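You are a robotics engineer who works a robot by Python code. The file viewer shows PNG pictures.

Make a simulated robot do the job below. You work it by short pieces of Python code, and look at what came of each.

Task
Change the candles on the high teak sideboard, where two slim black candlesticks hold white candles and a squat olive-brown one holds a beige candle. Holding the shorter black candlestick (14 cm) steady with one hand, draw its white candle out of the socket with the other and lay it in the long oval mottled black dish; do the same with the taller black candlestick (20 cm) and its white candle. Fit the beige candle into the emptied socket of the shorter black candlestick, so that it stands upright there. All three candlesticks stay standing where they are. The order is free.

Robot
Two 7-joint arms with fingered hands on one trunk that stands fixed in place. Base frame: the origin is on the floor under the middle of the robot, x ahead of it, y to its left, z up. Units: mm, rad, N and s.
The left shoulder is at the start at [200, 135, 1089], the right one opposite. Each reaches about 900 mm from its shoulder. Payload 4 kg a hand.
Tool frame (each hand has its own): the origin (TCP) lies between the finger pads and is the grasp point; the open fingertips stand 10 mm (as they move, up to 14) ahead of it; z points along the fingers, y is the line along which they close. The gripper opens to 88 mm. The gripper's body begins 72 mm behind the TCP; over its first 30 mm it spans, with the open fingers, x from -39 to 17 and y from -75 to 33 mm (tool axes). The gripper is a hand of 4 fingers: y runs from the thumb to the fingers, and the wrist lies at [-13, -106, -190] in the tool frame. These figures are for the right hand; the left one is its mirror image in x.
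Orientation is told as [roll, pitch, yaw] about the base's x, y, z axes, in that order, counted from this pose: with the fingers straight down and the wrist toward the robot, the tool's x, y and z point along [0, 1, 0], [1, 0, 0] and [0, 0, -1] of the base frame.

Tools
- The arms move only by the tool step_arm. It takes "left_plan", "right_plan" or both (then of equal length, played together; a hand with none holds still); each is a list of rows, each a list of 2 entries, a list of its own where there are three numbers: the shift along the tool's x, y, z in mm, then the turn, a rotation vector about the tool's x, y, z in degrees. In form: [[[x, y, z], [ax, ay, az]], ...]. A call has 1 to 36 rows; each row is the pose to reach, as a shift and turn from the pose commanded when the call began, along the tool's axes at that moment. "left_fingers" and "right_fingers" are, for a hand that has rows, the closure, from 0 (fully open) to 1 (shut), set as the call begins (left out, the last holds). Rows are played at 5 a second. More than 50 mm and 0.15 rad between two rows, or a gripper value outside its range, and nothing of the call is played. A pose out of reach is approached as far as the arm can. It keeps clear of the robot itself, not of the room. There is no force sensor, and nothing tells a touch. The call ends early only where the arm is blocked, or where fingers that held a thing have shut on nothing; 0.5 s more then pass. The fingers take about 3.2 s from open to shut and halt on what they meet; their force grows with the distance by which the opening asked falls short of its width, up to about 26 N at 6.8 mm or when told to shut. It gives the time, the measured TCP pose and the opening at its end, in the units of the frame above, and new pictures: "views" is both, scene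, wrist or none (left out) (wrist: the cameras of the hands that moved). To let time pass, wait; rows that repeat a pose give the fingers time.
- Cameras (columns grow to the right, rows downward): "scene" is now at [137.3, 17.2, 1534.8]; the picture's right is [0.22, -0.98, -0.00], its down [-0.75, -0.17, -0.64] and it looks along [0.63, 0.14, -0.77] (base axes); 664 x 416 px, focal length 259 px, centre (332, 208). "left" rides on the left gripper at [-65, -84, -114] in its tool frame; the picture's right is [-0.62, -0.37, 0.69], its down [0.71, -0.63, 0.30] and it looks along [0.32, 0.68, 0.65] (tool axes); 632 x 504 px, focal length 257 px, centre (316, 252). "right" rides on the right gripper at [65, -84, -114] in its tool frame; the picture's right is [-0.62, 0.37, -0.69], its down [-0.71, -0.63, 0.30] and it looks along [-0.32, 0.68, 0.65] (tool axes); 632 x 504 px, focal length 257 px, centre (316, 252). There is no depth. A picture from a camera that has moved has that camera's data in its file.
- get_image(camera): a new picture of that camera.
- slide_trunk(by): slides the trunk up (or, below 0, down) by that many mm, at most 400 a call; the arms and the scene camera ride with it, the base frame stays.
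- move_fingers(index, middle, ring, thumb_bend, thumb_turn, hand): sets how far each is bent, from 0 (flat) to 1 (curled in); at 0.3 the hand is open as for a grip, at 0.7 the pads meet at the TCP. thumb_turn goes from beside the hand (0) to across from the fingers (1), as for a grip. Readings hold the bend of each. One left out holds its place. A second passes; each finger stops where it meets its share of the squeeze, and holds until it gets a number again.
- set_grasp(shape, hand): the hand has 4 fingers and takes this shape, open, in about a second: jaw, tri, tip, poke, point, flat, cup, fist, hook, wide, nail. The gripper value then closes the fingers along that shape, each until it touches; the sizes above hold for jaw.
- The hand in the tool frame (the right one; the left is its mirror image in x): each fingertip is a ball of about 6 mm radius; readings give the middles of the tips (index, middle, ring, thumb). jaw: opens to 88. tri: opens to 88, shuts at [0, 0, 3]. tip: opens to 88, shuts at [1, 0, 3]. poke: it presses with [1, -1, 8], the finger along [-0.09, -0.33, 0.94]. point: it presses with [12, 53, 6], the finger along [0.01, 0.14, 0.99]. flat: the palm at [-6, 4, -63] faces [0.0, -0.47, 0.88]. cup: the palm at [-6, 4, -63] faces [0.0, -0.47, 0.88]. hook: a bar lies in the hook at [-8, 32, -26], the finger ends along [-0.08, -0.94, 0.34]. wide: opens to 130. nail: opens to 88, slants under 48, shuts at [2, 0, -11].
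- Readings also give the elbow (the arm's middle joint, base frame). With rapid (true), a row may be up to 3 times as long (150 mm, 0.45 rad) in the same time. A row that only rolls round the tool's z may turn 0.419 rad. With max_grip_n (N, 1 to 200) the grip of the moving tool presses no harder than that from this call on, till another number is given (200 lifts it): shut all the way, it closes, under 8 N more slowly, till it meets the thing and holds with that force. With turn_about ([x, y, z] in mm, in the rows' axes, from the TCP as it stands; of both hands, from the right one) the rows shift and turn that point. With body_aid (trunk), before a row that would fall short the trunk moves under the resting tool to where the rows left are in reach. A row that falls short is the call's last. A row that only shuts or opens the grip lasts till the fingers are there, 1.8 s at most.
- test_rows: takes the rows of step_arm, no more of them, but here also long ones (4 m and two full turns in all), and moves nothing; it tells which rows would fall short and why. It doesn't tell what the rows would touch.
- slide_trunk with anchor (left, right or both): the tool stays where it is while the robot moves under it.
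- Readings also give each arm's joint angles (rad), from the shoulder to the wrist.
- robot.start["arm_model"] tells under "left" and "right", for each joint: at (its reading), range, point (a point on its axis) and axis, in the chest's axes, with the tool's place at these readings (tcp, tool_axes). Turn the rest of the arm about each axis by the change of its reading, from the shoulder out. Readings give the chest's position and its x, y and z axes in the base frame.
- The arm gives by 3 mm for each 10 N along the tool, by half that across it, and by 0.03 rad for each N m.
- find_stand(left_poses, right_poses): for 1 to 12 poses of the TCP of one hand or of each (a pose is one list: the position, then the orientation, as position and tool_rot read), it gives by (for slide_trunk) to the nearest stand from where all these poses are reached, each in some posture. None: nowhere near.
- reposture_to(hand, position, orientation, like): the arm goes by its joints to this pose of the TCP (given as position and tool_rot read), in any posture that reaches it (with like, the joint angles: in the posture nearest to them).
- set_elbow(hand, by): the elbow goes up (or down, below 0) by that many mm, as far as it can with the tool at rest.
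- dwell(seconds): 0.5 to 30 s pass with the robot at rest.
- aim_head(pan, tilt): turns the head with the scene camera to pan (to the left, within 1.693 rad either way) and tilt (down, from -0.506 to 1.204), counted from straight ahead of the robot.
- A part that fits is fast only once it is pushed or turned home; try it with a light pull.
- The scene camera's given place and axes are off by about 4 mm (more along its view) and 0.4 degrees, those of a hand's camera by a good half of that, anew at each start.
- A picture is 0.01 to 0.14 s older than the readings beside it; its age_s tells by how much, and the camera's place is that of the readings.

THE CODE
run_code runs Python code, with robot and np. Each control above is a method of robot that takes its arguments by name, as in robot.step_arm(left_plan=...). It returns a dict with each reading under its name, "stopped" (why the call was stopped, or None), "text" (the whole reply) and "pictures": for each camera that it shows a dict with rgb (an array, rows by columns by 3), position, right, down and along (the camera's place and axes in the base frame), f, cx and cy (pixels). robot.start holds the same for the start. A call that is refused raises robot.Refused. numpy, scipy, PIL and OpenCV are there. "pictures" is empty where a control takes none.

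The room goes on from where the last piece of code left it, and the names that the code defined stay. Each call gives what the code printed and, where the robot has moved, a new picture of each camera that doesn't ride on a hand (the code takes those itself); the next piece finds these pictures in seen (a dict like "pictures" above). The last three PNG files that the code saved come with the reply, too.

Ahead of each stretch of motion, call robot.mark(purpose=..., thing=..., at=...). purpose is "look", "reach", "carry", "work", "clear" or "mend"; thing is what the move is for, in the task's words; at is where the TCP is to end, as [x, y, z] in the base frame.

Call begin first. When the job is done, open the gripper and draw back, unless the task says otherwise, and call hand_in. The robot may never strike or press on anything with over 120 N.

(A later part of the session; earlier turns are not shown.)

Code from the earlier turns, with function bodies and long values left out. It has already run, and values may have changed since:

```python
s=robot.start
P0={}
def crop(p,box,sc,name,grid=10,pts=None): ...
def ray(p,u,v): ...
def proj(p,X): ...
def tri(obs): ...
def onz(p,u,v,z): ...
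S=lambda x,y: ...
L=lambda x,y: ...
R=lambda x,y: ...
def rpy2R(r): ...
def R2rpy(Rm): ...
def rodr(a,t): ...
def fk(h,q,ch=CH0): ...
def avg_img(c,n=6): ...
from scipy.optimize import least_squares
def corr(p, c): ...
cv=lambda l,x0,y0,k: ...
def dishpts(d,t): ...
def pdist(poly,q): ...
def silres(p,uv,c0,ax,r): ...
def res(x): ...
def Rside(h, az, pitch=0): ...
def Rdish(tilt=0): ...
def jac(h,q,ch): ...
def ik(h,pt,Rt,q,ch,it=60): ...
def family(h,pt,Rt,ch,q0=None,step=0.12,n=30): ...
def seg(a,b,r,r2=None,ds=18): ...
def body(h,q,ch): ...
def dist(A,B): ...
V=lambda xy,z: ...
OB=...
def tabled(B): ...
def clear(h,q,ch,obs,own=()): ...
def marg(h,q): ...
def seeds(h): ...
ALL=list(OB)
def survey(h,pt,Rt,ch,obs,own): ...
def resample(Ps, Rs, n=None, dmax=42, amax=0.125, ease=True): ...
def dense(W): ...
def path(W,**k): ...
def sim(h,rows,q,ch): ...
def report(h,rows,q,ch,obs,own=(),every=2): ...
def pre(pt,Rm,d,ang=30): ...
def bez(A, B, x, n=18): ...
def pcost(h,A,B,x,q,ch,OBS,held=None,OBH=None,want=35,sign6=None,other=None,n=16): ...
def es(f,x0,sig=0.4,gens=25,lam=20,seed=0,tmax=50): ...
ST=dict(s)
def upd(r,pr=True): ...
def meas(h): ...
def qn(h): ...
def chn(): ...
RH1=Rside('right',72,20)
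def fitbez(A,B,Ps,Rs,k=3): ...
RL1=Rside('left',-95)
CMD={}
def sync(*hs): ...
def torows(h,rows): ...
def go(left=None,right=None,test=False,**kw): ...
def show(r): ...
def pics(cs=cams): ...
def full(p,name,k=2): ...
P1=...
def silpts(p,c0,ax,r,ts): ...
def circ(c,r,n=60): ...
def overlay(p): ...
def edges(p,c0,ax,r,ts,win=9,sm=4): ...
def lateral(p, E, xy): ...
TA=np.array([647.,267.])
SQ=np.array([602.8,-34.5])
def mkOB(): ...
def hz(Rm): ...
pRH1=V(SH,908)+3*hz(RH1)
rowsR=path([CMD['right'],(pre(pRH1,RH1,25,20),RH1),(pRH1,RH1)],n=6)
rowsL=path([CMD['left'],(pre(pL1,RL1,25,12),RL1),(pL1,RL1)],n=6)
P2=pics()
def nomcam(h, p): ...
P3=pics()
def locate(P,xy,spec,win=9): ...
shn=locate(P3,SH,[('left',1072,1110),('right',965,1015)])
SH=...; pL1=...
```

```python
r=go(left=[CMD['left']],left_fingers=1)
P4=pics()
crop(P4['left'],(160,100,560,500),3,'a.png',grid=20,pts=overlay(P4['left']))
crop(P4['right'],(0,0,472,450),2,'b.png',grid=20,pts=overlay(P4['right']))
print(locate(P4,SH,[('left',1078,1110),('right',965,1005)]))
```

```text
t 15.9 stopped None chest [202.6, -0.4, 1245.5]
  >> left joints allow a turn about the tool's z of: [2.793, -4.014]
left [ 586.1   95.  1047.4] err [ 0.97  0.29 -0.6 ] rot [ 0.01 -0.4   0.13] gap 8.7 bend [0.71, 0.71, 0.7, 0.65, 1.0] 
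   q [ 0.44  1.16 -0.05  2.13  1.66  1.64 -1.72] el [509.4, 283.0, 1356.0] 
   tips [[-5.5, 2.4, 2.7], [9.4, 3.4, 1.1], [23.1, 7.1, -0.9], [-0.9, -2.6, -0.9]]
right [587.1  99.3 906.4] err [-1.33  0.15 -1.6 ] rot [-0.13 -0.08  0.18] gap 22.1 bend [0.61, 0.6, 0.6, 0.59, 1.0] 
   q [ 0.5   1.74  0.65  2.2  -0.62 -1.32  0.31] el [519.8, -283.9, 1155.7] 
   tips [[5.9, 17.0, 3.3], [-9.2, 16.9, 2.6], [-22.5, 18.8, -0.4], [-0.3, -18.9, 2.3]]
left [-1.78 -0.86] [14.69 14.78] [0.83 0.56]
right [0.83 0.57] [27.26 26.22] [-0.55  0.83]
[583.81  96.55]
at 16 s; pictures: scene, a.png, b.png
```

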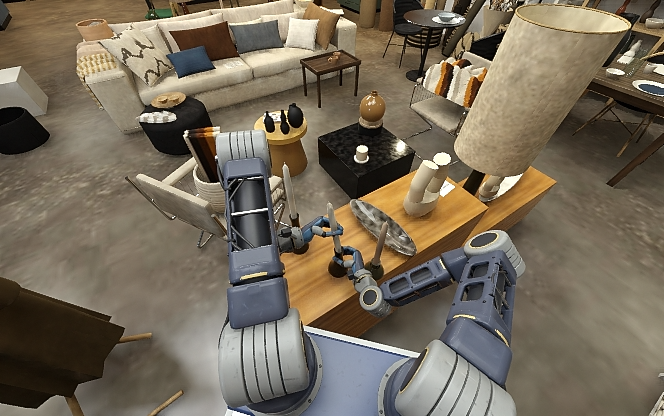

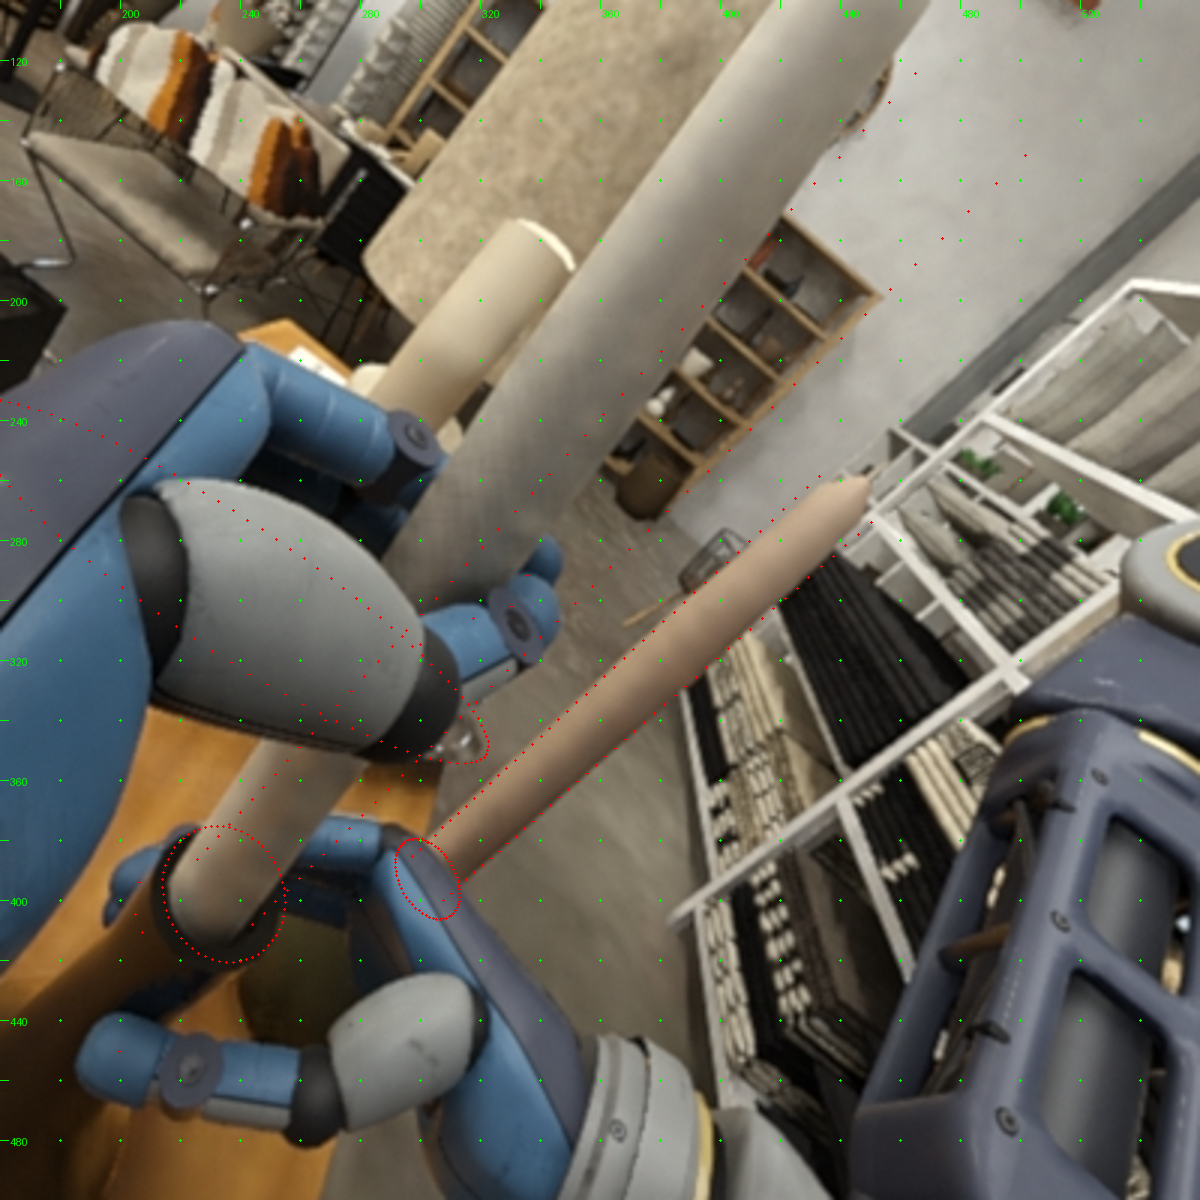

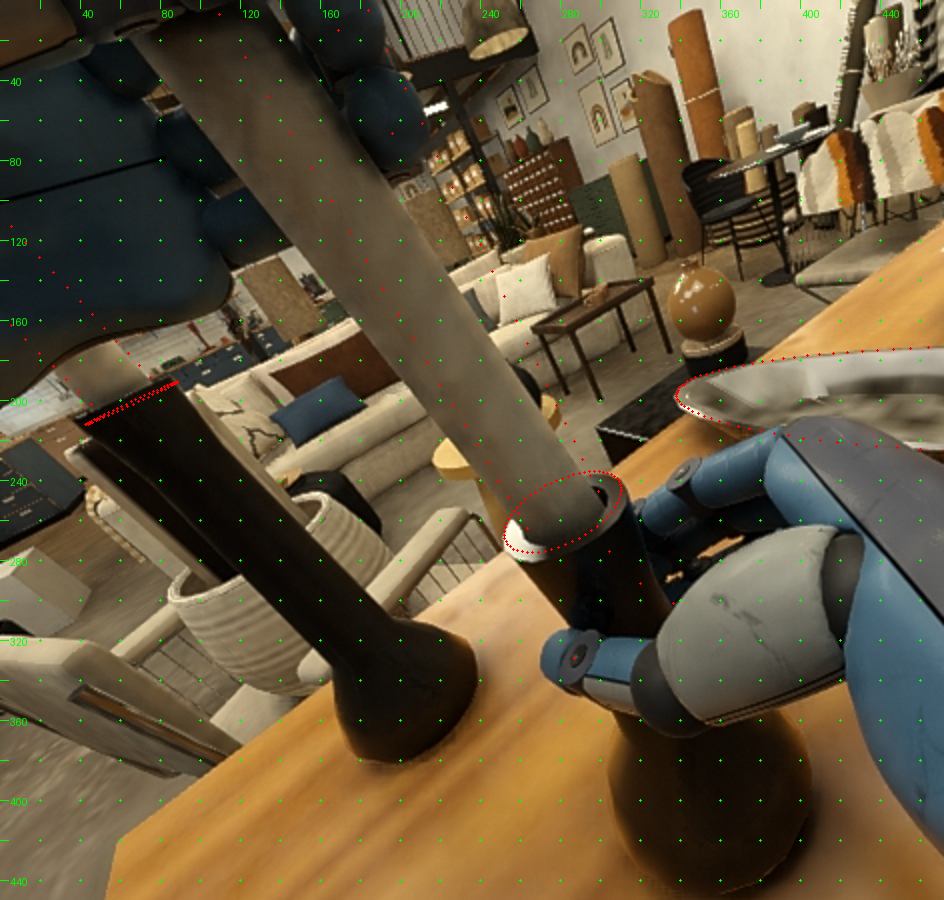

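```python
def toolcam(h,p):
    sg=1 if h=='right' else -1
    q=dict(p);q['position']=np.array([65.*sg,-84,-114])
    pp,Rm=s[h+'_position'],rpy2R(s[h+'_tool_rot'])
    for k in('right','down','along'): q[k]=Rm.T@P0[h][k]
    return q
TL=toolcam('left',P4['left']);TR=toolcam('right',P4['right'])
def onx(p,u,v,x): o,d=ray(p,u,v);return o+d*(x-o[0])/d[0]
f=lambda x,y,X:onx(TL,160+x/3,100+y/3,X)
print('now: thumb IP',f(518,626,-8),'index PIP',f(416,435,-12),'thumb MCP',f(430,690,-8))
print('gap48: thumb IP',f(578,742,-8),'index PIP',f(385,393,-12),'DIP',f(458,440,-11.5))
print('gap63: thumb IP',f(590,760,-8),'index PIP',f(372,378,-12),'DIP',f(440,420,-11.5))
g=lambda x,y,X:onx(TR,x/2,y/2,X)
print('right now thumb IP',g(578,657,8),'PIP',g(683,473,12))
def plane(p,E):
    # plane through camera and cylinder axis, from the two silhouette lines
    n1=np.cross(ray(p,*E[0])[1],ray(p,*E[1])[1]);n2=np.cross(ray(p,*E[2])[1],ray(p,*E[3])[1])
    n1/=np.linalg.norm(n1);n2/=np.linalg.norm(n2);nn=n1+n2;return nn/np.linalg.norm(nn),n1,n2
def fitaxis(obs,c0,ax,r=10.5):
    # obs: list of (picture,E); axis as point at height c0[2] and slopes
    def f(y): return [silres(p,q,np.array([y[0],y[1],c0[2]]),np.array([y[2],y[3],1]),y[4]) for p,E in obs for q in E]+[(y[4]-r)*0.3]
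    so=least_squares(f,[c0[0],c0[1],ax[0]/ax[2],ax[1]/ax[2],r]);y=so.x
    return np.array([y[0],y[1],c0[2]]),np.array([y[2],y[3],1]),y[4],so.fun
EL=cv([(500,375),(700,90),(600,462),(790,200)],160,100,3);ER=cv([(450,425),(240,175),(560,425),(400,205)],0,0,2)
c0,ax,rr_,fu=fitaxis([(P4['left'],EL),(P4['right'],ER)],V(SH,941),[0,0.14,1]);print(c0,ax,rr_,fu)
EL=edges(P4['left'],c0,ax,10.5,np.linspace(140,190,60),4);ER=edges(P4['right'],c0,ax,10.5,np.linspace(15,70,60),4)
c0,ax,rr_,fu=fitaxis([(P4['left'],EL),(P4['right'],ER)],c0,ax);print(c0,ax*100,rr_,fu)
pp,Rm=meas('left');print('in tool',Rm.T@(c0+ax*(pp[2]-941)-pp),Rm.T@ax)
crop(P4['scene'],(290,195,380,285),12,'a.png')
crop(P4['right'],(0,0,260,160),5,'b.png')
crop(P4['left'],(220,200,400,380),6,'c.png')
```

```text
now: thumb IP [ -8.   -16.92 -15.25] index PIP [-12.    26.67 -22.56] thumb MCP [ -8.   -33.18 -43.05]
gap48: thumb IP [ -8.   -38.87 -15.59] index PIP [-12.    39.12 -25.78] DIP [-11.5   33.88  -6.57]
gap63: thumb IP [ -8.   -41.79 -14.95] index PIP [-12.    43.37 -27.68] DIP [-11.5   39.64  -9.28]
right now thumb IP [  8.   -28.68 -15.34] PIP [ 12.    33.2  -26.49]
[588.65  96.05 941.  ] [-0.01  0.18  1.  ] 9.82020267253949 [ 0.63 -0.88  0.52 -0.81  0.22  0.03  0.31 -0.08 -0.2 ]
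[585.49  96.96 941.  ] [  1.22  16.18 100.  ] 10.120199030243924 [ 0.52 -0.78  0.67 -0.89  0.25 -0.03  0.09  0.15 -0.11]
in tool [  0.01  -0.94 -19.17] [-1.    0.01 -0.16]
at 16 s; pictures: a.png, b.png, c.png
```

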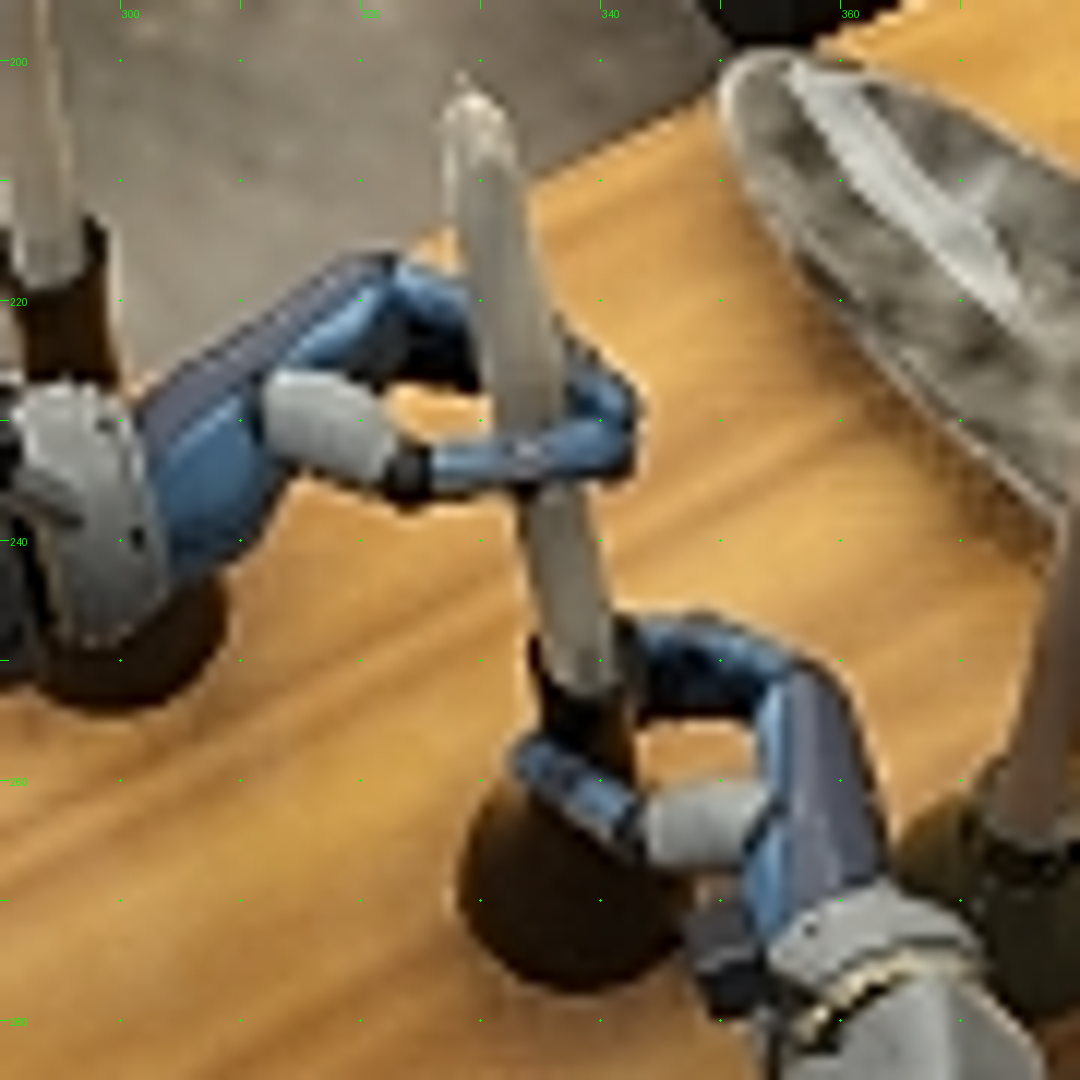

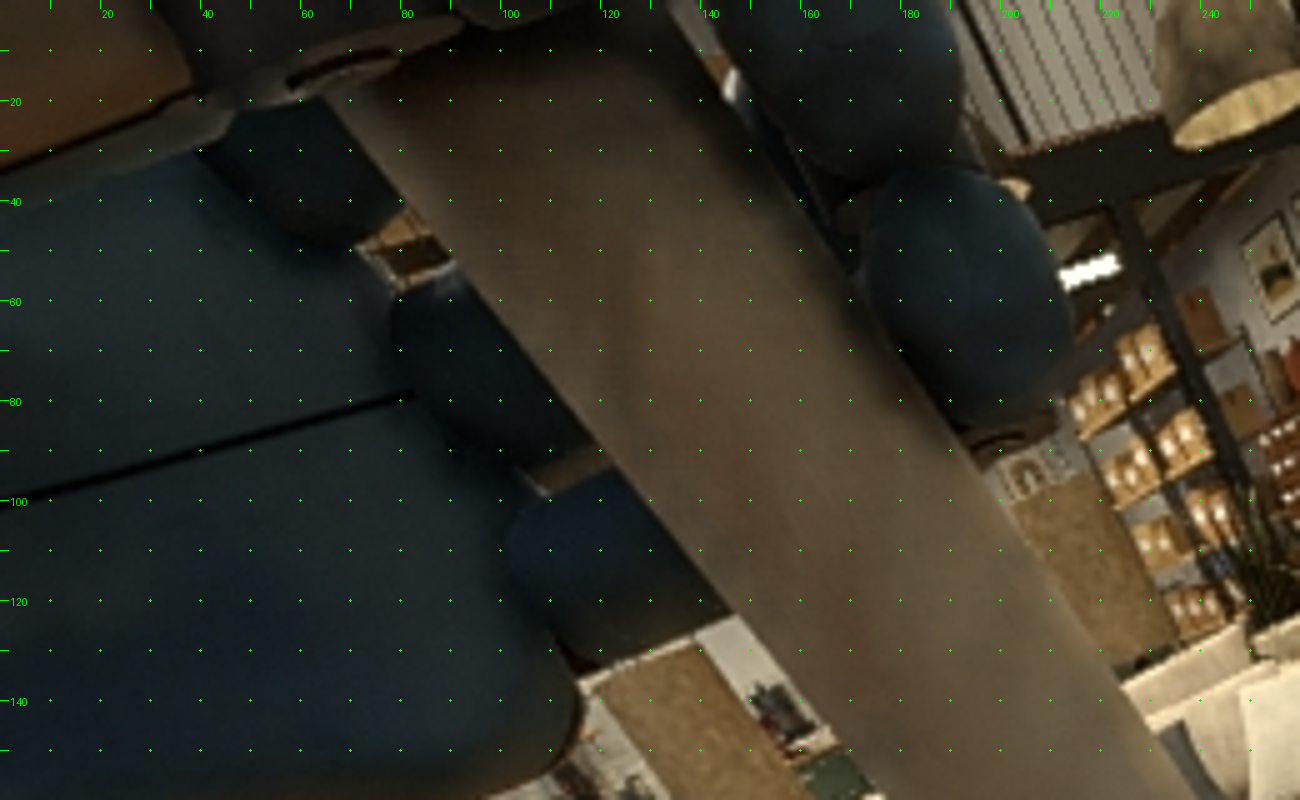

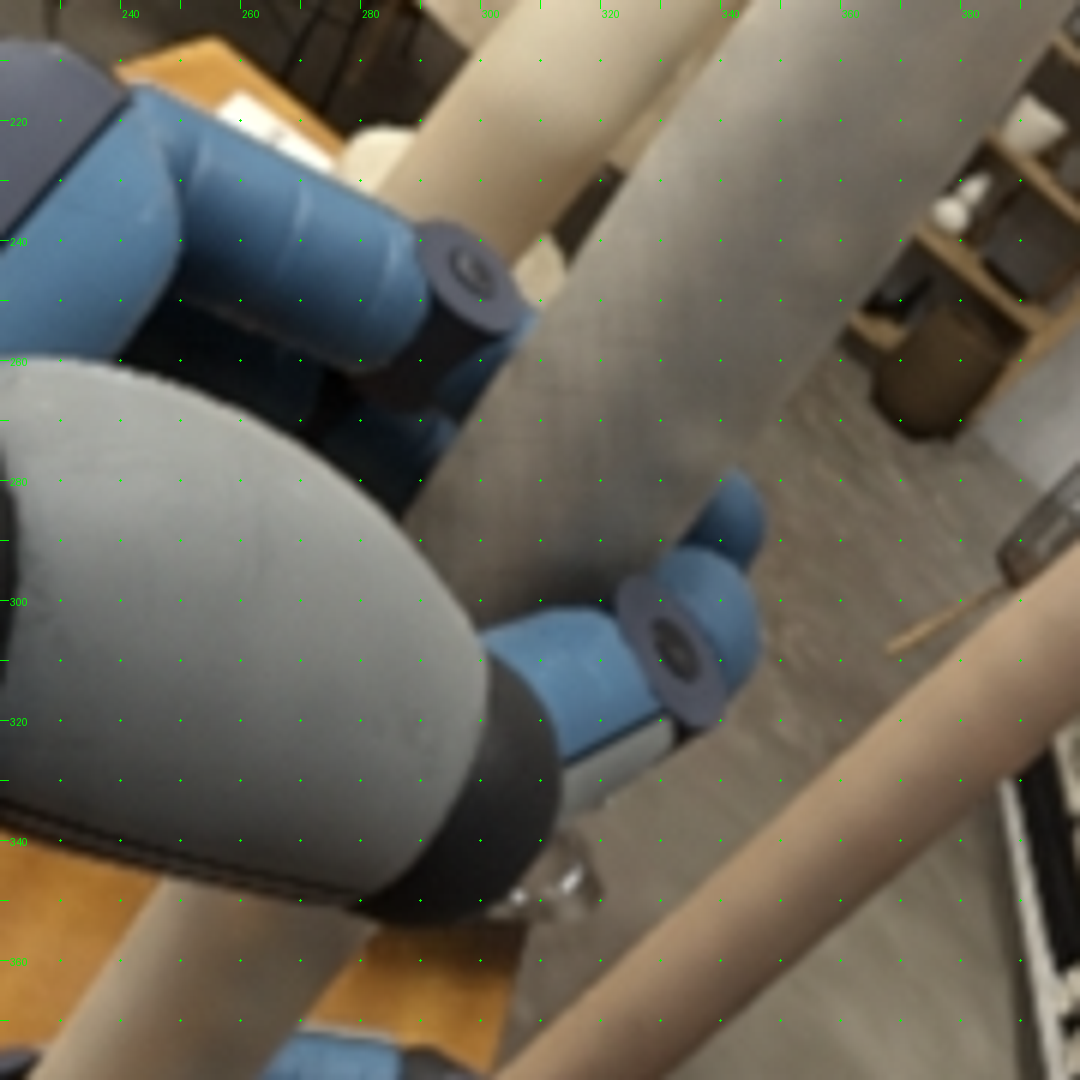

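```python
def gam(p,g=0.55): q=dict(p);q['rgb']=(255*(p['rgb']/255.)**g).astype(np.uint8);return q
crop(gam(P4['right']),(235,215,335,300),10,'a.png',pts=np.vstack([proj(P4['right'],circ(V(SH,941),rr,40)) for rr in(12,17)]))
crop(gam(P3['right']),(235,215,335,300),10,'b.png',pts=np.vstack([proj(P3['right'],circ(V(SH,941),rr,40)) for rr in(12,17)]))
crop(gam(P1['left']),(0,170,120,260),9,'c.png',pts=np.vstack([proj(P1['left'],circ(V(TA,999),rr,40)) for rr in(12,17)]))
```

```text
at 16 s; pictures: a.png, b.png, c.png
```

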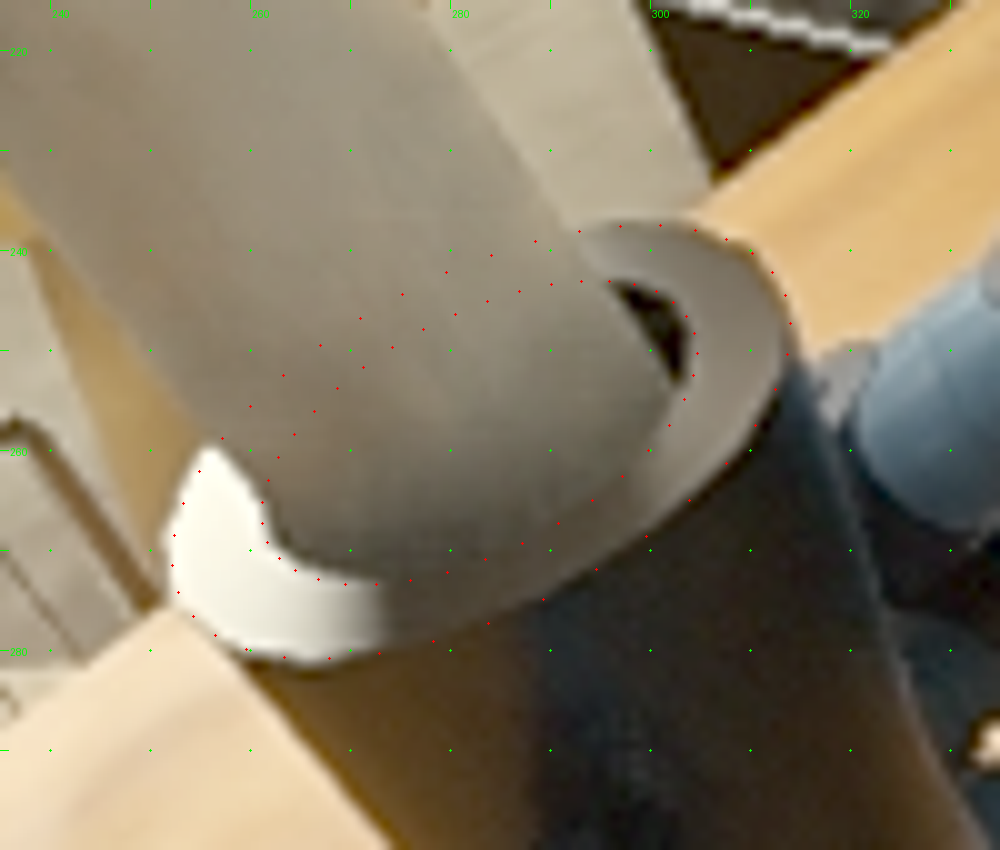

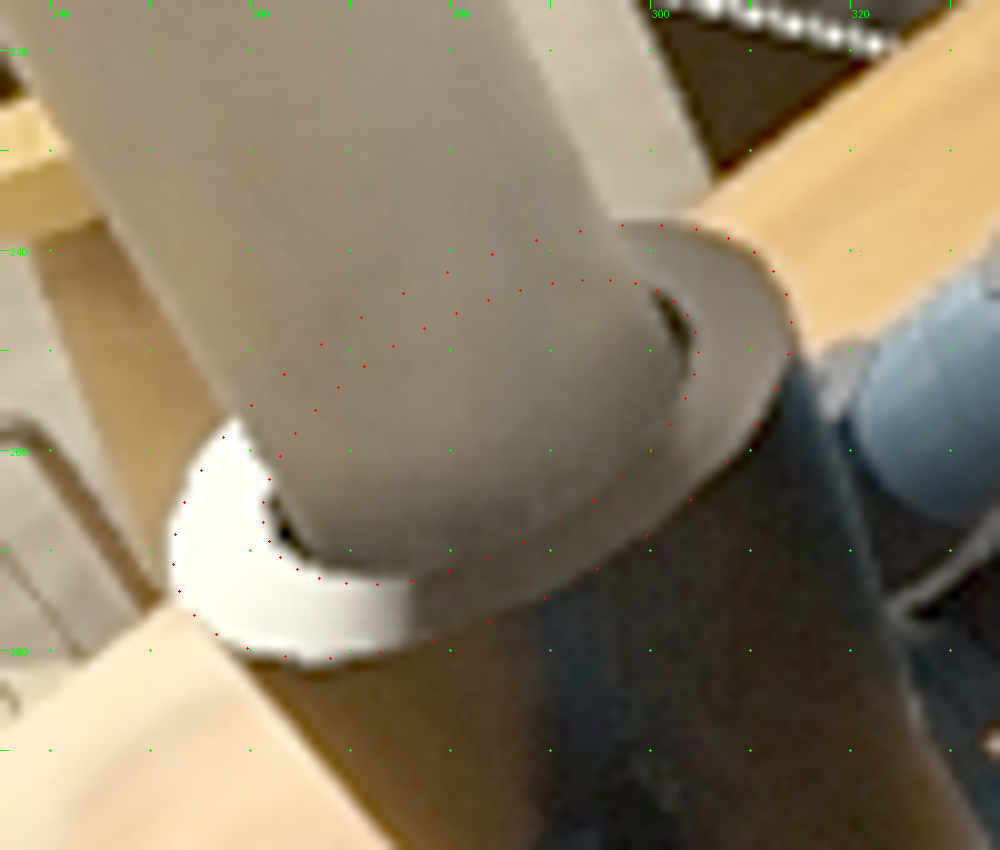

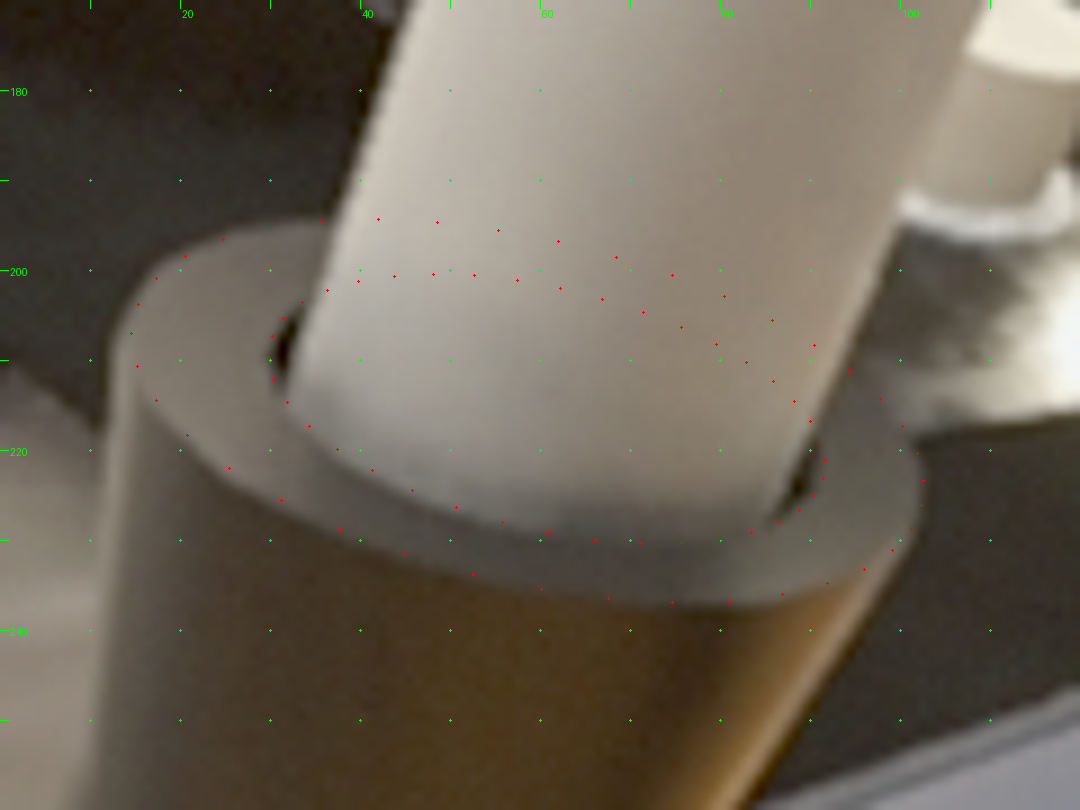

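```python
robot.mark(purpose='mend',thing='white candle of the shorter black candlestick',at=[586,116,1047])
r=go(left=[CMD['left']],left_fingers=0.6)
P5=pics()
def candle_axis(P,c0,ax,spec,wins=(14,4)):
    for w in wins:
        obs=[(P[c],edges(P[c],c0,ax,10.5,np.linspace(a,b,60),w if c!='scene' else 3)) for c,a,b in spec]
        c0,ax,rr_,fu=fitaxis(obs,c0,ax)
    print('axis',c0,ax*100,'r',round(rr_,2),fu);return c0,ax
def ov2(p,c0,ax,a=0,b=220): return np.vstack(silpts(p,c0,ax,10.5,np.arange(a,b,4)))
c0,ax=candle_axis(P5,c0,ax,[('left',125,165),('left',14,45),('right',15,70)])
crop(P5['left'],(160,50,560,500),2,'a.png',grid=20,pts=ov2(P5['left'],c0,ax))
crop(P5['right'],(0,0,472,450),2,'b.png',grid=20,pts=ov2(P5['right'],c0,ax))
```

```text
t 17.3 stopped None chest [202.6, -0.4, 1245.5]
  >> left joints allow a turn about the tool's z of: [2.793, -4.014]
left [ 586.1   94.9 1047.7] err [ 0.97  0.19 -0.3 ] rot [ 0.08 -0.29  0.07] gap 35.7 bend [0.54, 0.54, 0.54, 0.53, 1.0] 
   q [ 0.44  1.15 -0.05  2.13  1.66  1.64 -1.72] el [509.1, 280.7, 1356.9] 
   tips [[-4.3, 23.9, 3.4], [9.2, 23.0, 2.6], [22.6, 23.9, 0.3], [-0.4, -23.9, 2.1]]
right [587.   99.3 906.3] err [-1.43  0.15 -1.7 ] rot [-0.13 -0.08  0.18] gap 22.0 bend [0.61, 0.6, 0.6, 0.59, 1.0] 
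   q [ 0.5   1.75  0.65  2.2  -0.62 -1.32  0.31] el [519.8, -283.9, 1155.7] 
   tips [[5.9, 17.0, 3.3], [-9.2, 16.9, 2.6], [-22.5, 18.8, -0.4], [-0.3, -18.9, 2.3]]
axis [585.69  99.23 941.  ] [ -0.02  19.47 100.  ] r 10.42 [ 0.1  -0.23  0.15 -0.28  0.25 -0.02  0.18  0.04 -0.01 -0.08 -0.11  0.01 -0.02]
at 17 s; pictures: scene, a.png, b.png
```

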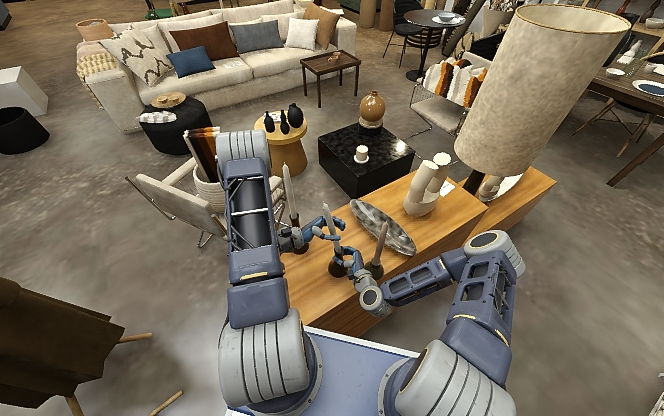

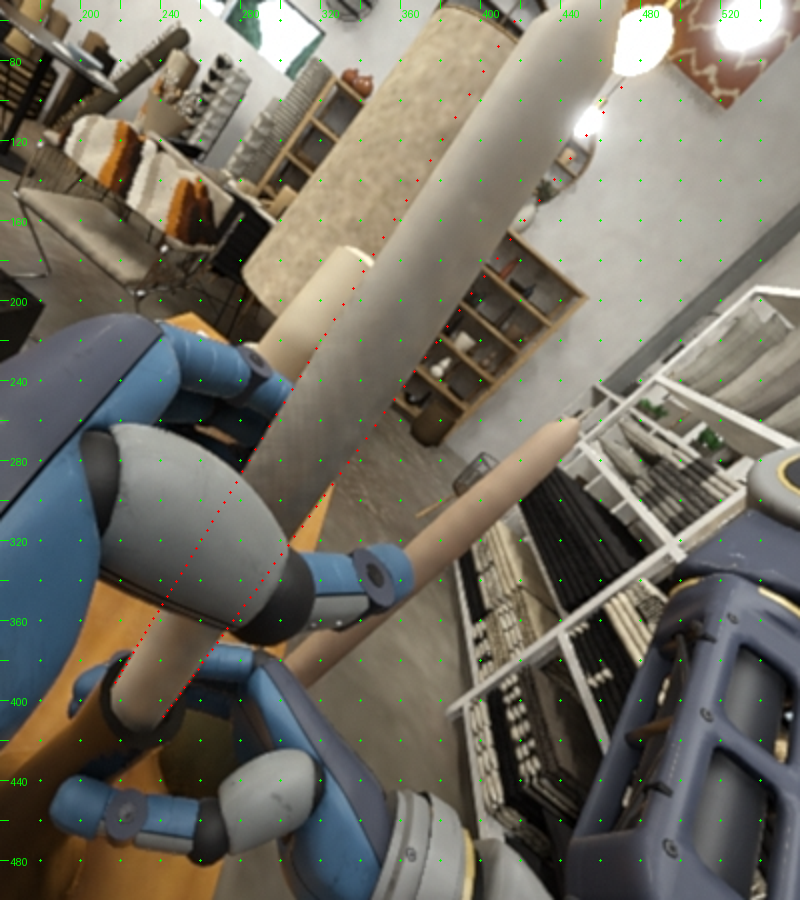

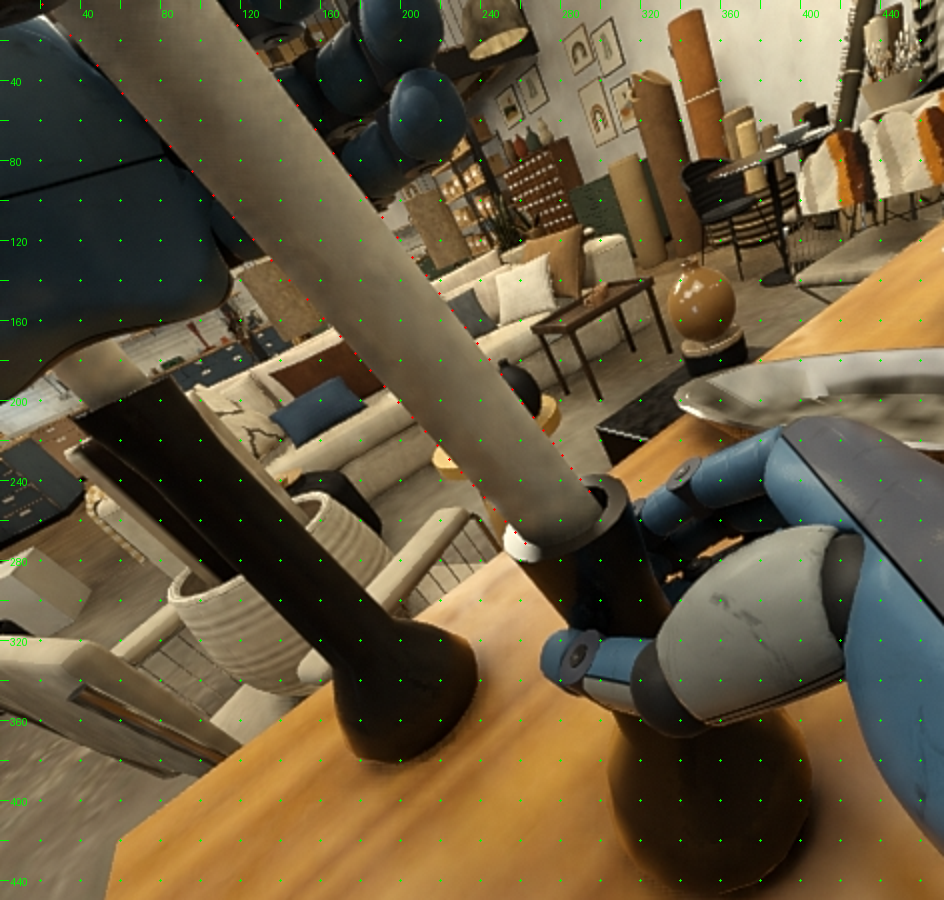

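```python
P5=pics()
c0,ax=candle_axis(P5,c0,ax,[('left',125,165),('left',14,45),('right',15,70)],wins=(6,4))
def unit(v): v=np.array(v,float);return v/np.linalg.norm(v)
def align(a,b):
    a=unit(a);b=unit(b);c=np.cross(a,b)
    return rodr(c,np.arctan2(np.linalg.norm(c),a@b)) if np.linalg.norm(c)>1e-9 else np.eye(3)
RLt=align([0,0,1],ax)@RL1
pLt=c0+unit(ax)*107-2.5*RLt[:,2]
rowsL=path([CMD['left'],(pLt,RLt)],n=4)
report('left',rowsL,qn('left'),chn(),['taS','taC'],every=3)
robot.mark(purpose='mend',thing='white candle of the shorter black candlestick',at=pLt.tolist())
r=go(left=rowsL,left_fingers=0.68)
P6=pics()
c0,ax=candle_axis(P6,c0,ax,[('left',130,170),('left',14,45),('right',15,65)],wins=(6,4))
def intool(h,c0,ax):
    pp,Rm=meas(h);a=Rm.T@unit(ax);c=Rm.T@(c0-pp);c=c-a*c[0]/a[0];print('in tool',c,a*100);return c,a
intool('left',c0,ax)
crop(P6['left'],(220,200,400,380),5,'a.png',grid=20,pts=ov2(P6['left'],c0,ax))
crop(P6['right'],(0,0,300,200),3,'b.png',grid=20,pts=ov2(P6['right'],c0,ax))
crop(P6['scene'],(290,195,380,285),10,'c.png')
```

```text
axis [585.67  99.27 941.  ] [  0.03  19.39 100.  ] r 10.42 [ 0.11 -0.22  0.16 -0.27  0.25 -0.01  0.18  0.05 -0.01 -0.1  -0.11 -0.03 -0.02]
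0 [ 585.  100. 1048.] [ 0.46  1.18 -0.05  2.11  1.64  1.66 -1.7 ] m0.35  (62, 'taC') el [ 513.  289. 1349.] wr [ 496.  298. 1028.]
3 [ 586.  122. 1046.] [ 0.52  1.27 -0.03  2.02  1.58  1.76 -1.61] m0.24  (49, 'taS') el [ 510.  312. 1317.] wr [497. 314. 996.]
t 18.4 stopped None chest [201.7, 0.2, 1247.9]
  >> left joints allow a turn about the tool's z of: [2.618, -3.665]
left [ 586.2  122.5 1046.9] err [0.28 0.42 1.33] rot [ 0.11 -0.51  0.1 ] gap 27.3 bend [0.58, 0.58, 0.57, 0.58, 1.0] 
   q [ 0.56  1.27  0.02  2.01  1.56  1.72 -1.62] el [500.5, 323.9, 1316.8] 
   tips [[-5.0, 20.8, 2.5], [9.0, 19.5, 2.9], [23.2, 20.9, -1.0], [0.1, -20.5, 2.4]]
right [587.   99.3 906.4] err [-1.43  0.15 -1.6 ] rot [-0.13 -0.08  0.18] gap 21.7 bend [0.61, 0.6, 0.6, 0.59, 1.0] 
   q [ 0.5   1.75  0.64  2.19 -0.63 -1.32  0.31] el [517.1, -280.9, 1153.6] 
   tips [[5.9, 17.0, 3.3], [-9.2, 16.9, 2.6], [-23.6, 17.1, -0.4], [-0.3, -18.9, 2.3]]
axis [585.61  99.3  941.  ] [  0.35  19.46 100.  ] r 10.5 [ 0.24 -0.28  0.32 -0.44  0.56 -0.24  0.12  0.24 -0.09 -0.15 -0.2  -0.09  0.  ]
in tool [0.   0.   2.55] [-99.99   1.19  -0.36]
at 18 s; pictures: scene, a.png, b.png, c.png
```

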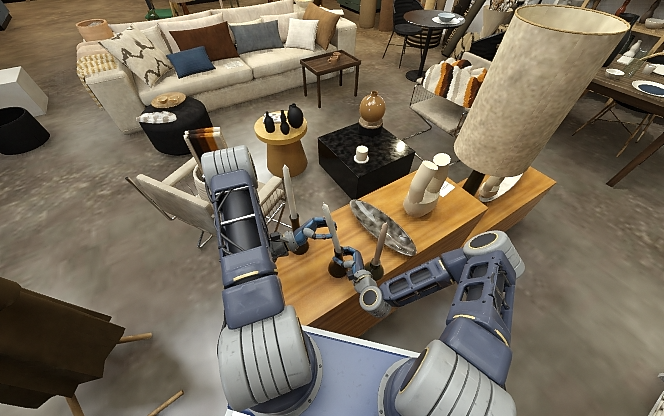

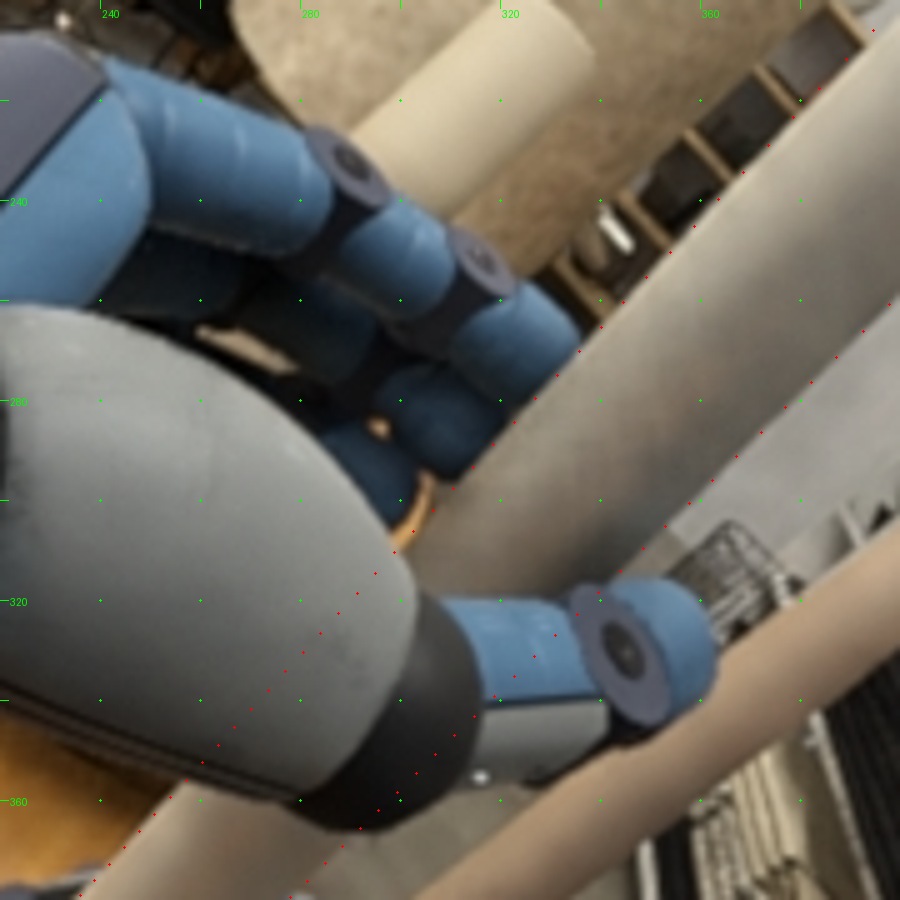

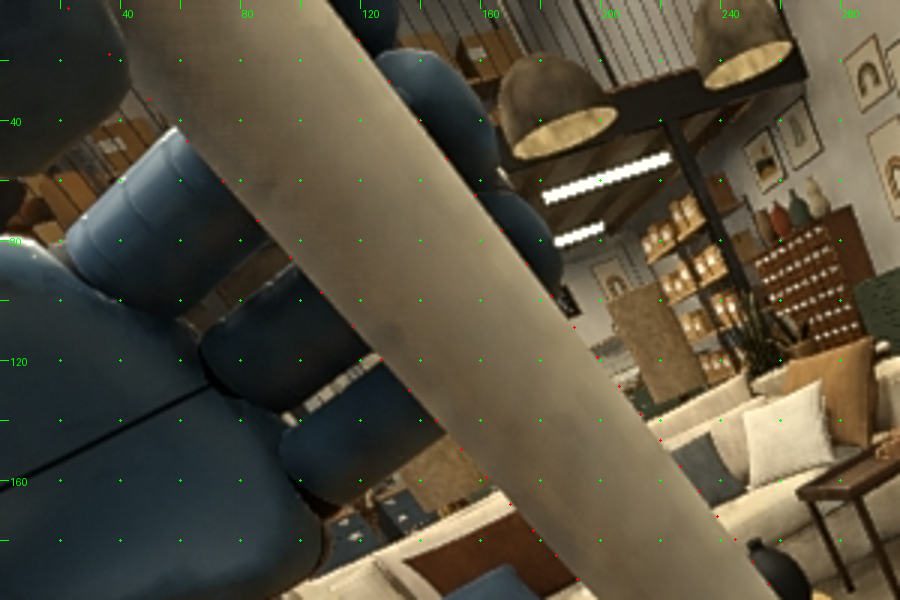

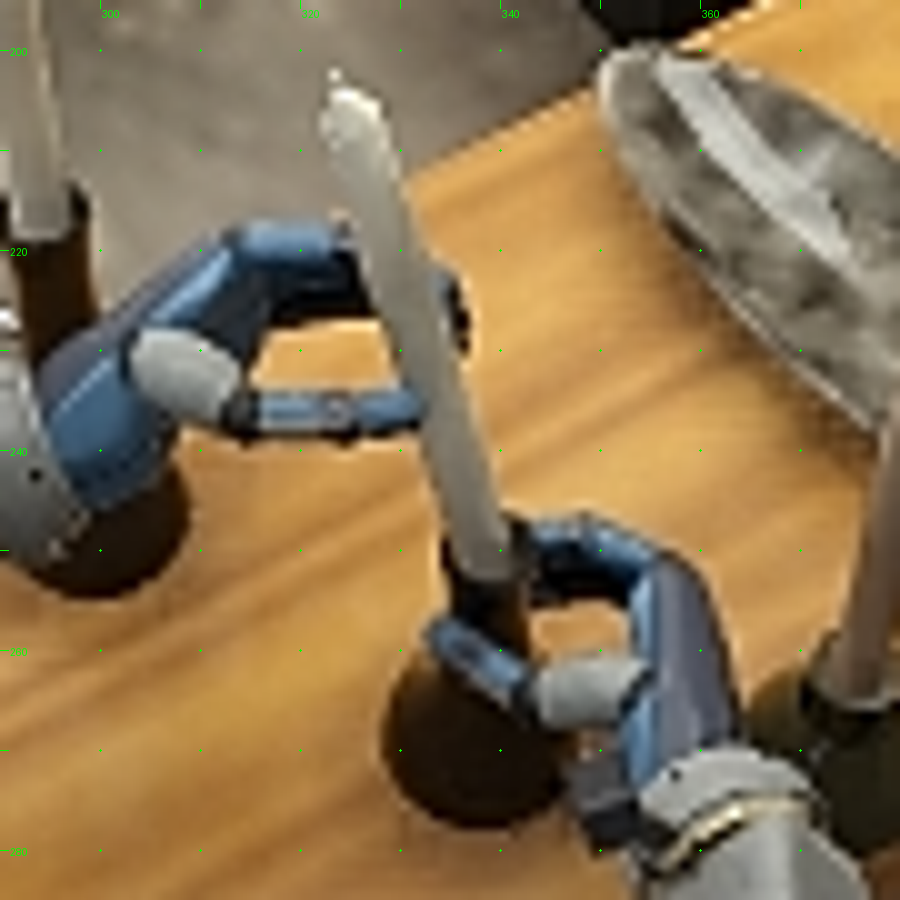

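```python
r=go(left=[CMD['left']],left_fingers=1,max_grip_n=10)
P7=pics()
c0,ax=candle_axis(P7,c0,ax,[('left',130,170),('left',14,45),('right',15,65)],wins=(10,4))
intool('left',c0,ax)
crop(P7['left'],(160,50,560,500),2,'a.png',grid=20,pts=ov2(P7['left'],c0,ax))
crop(P7['right'],(0,0,472,450),2,'b.png',grid=20,pts=ov2(P7['right'],c0,ax))
crop(P7['scene'],(290,195,380,285),10,'c.png')
```

```text
t 19.7 stopped None chest [201.8, 0.2, 1247.9]
  >> left joints allow a turn about the tool's z of: [2.618, -3.665]
left [ 586.2  122.4 1046.6] err [0.28 0.32 1.03] rot [ 0.22 -0.58  0.05] gap 17.6 bend [0.62, 0.62, 0.63, 0.63, 1.0] 
   q [ 0.56  1.27  0.02  2.02  1.56  1.72 -1.63] el [500.0, 320.4, 1318.3] 
   tips [[-4.9, 14.5, 3.5], [9.5, 14.9, 2.8], [23.5, 14.2, 0.4], [-0.1, -13.7, 1.7]]
right [587.   99.3 906.4] err [-1.43  0.15 -1.6 ] rot [-0.13 -0.08  0.07] gap 21.4 bend [0.61, 0.6, 0.6, 0.59, 1.0] 
   q [ 0.5   1.75  0.64  2.19 -0.63 -1.32  0.31] el [517.1, -280.9, 1153.6] 
   tips [[5.9, 17.0, 3.3], [-9.2, 16.9, 2.6], [-23.6, 17.1, -0.4], [-0.3, -18.9, 2.3]]
axis [585.77  98.98 941.  ] [  0.05  19.26 100.  ] r 10.51 [ 0.21 -0.3   0.32 -0.44  0.4  -0.01  0.12  0.25 -0.1  -0.16 -0.21 -0.1   0.  ]
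in tool [ 0.   -0.11  3.04] [-99.99   1.    -0.34]
at 20 s; pictures: scene, a.png, b.png, c.png
```

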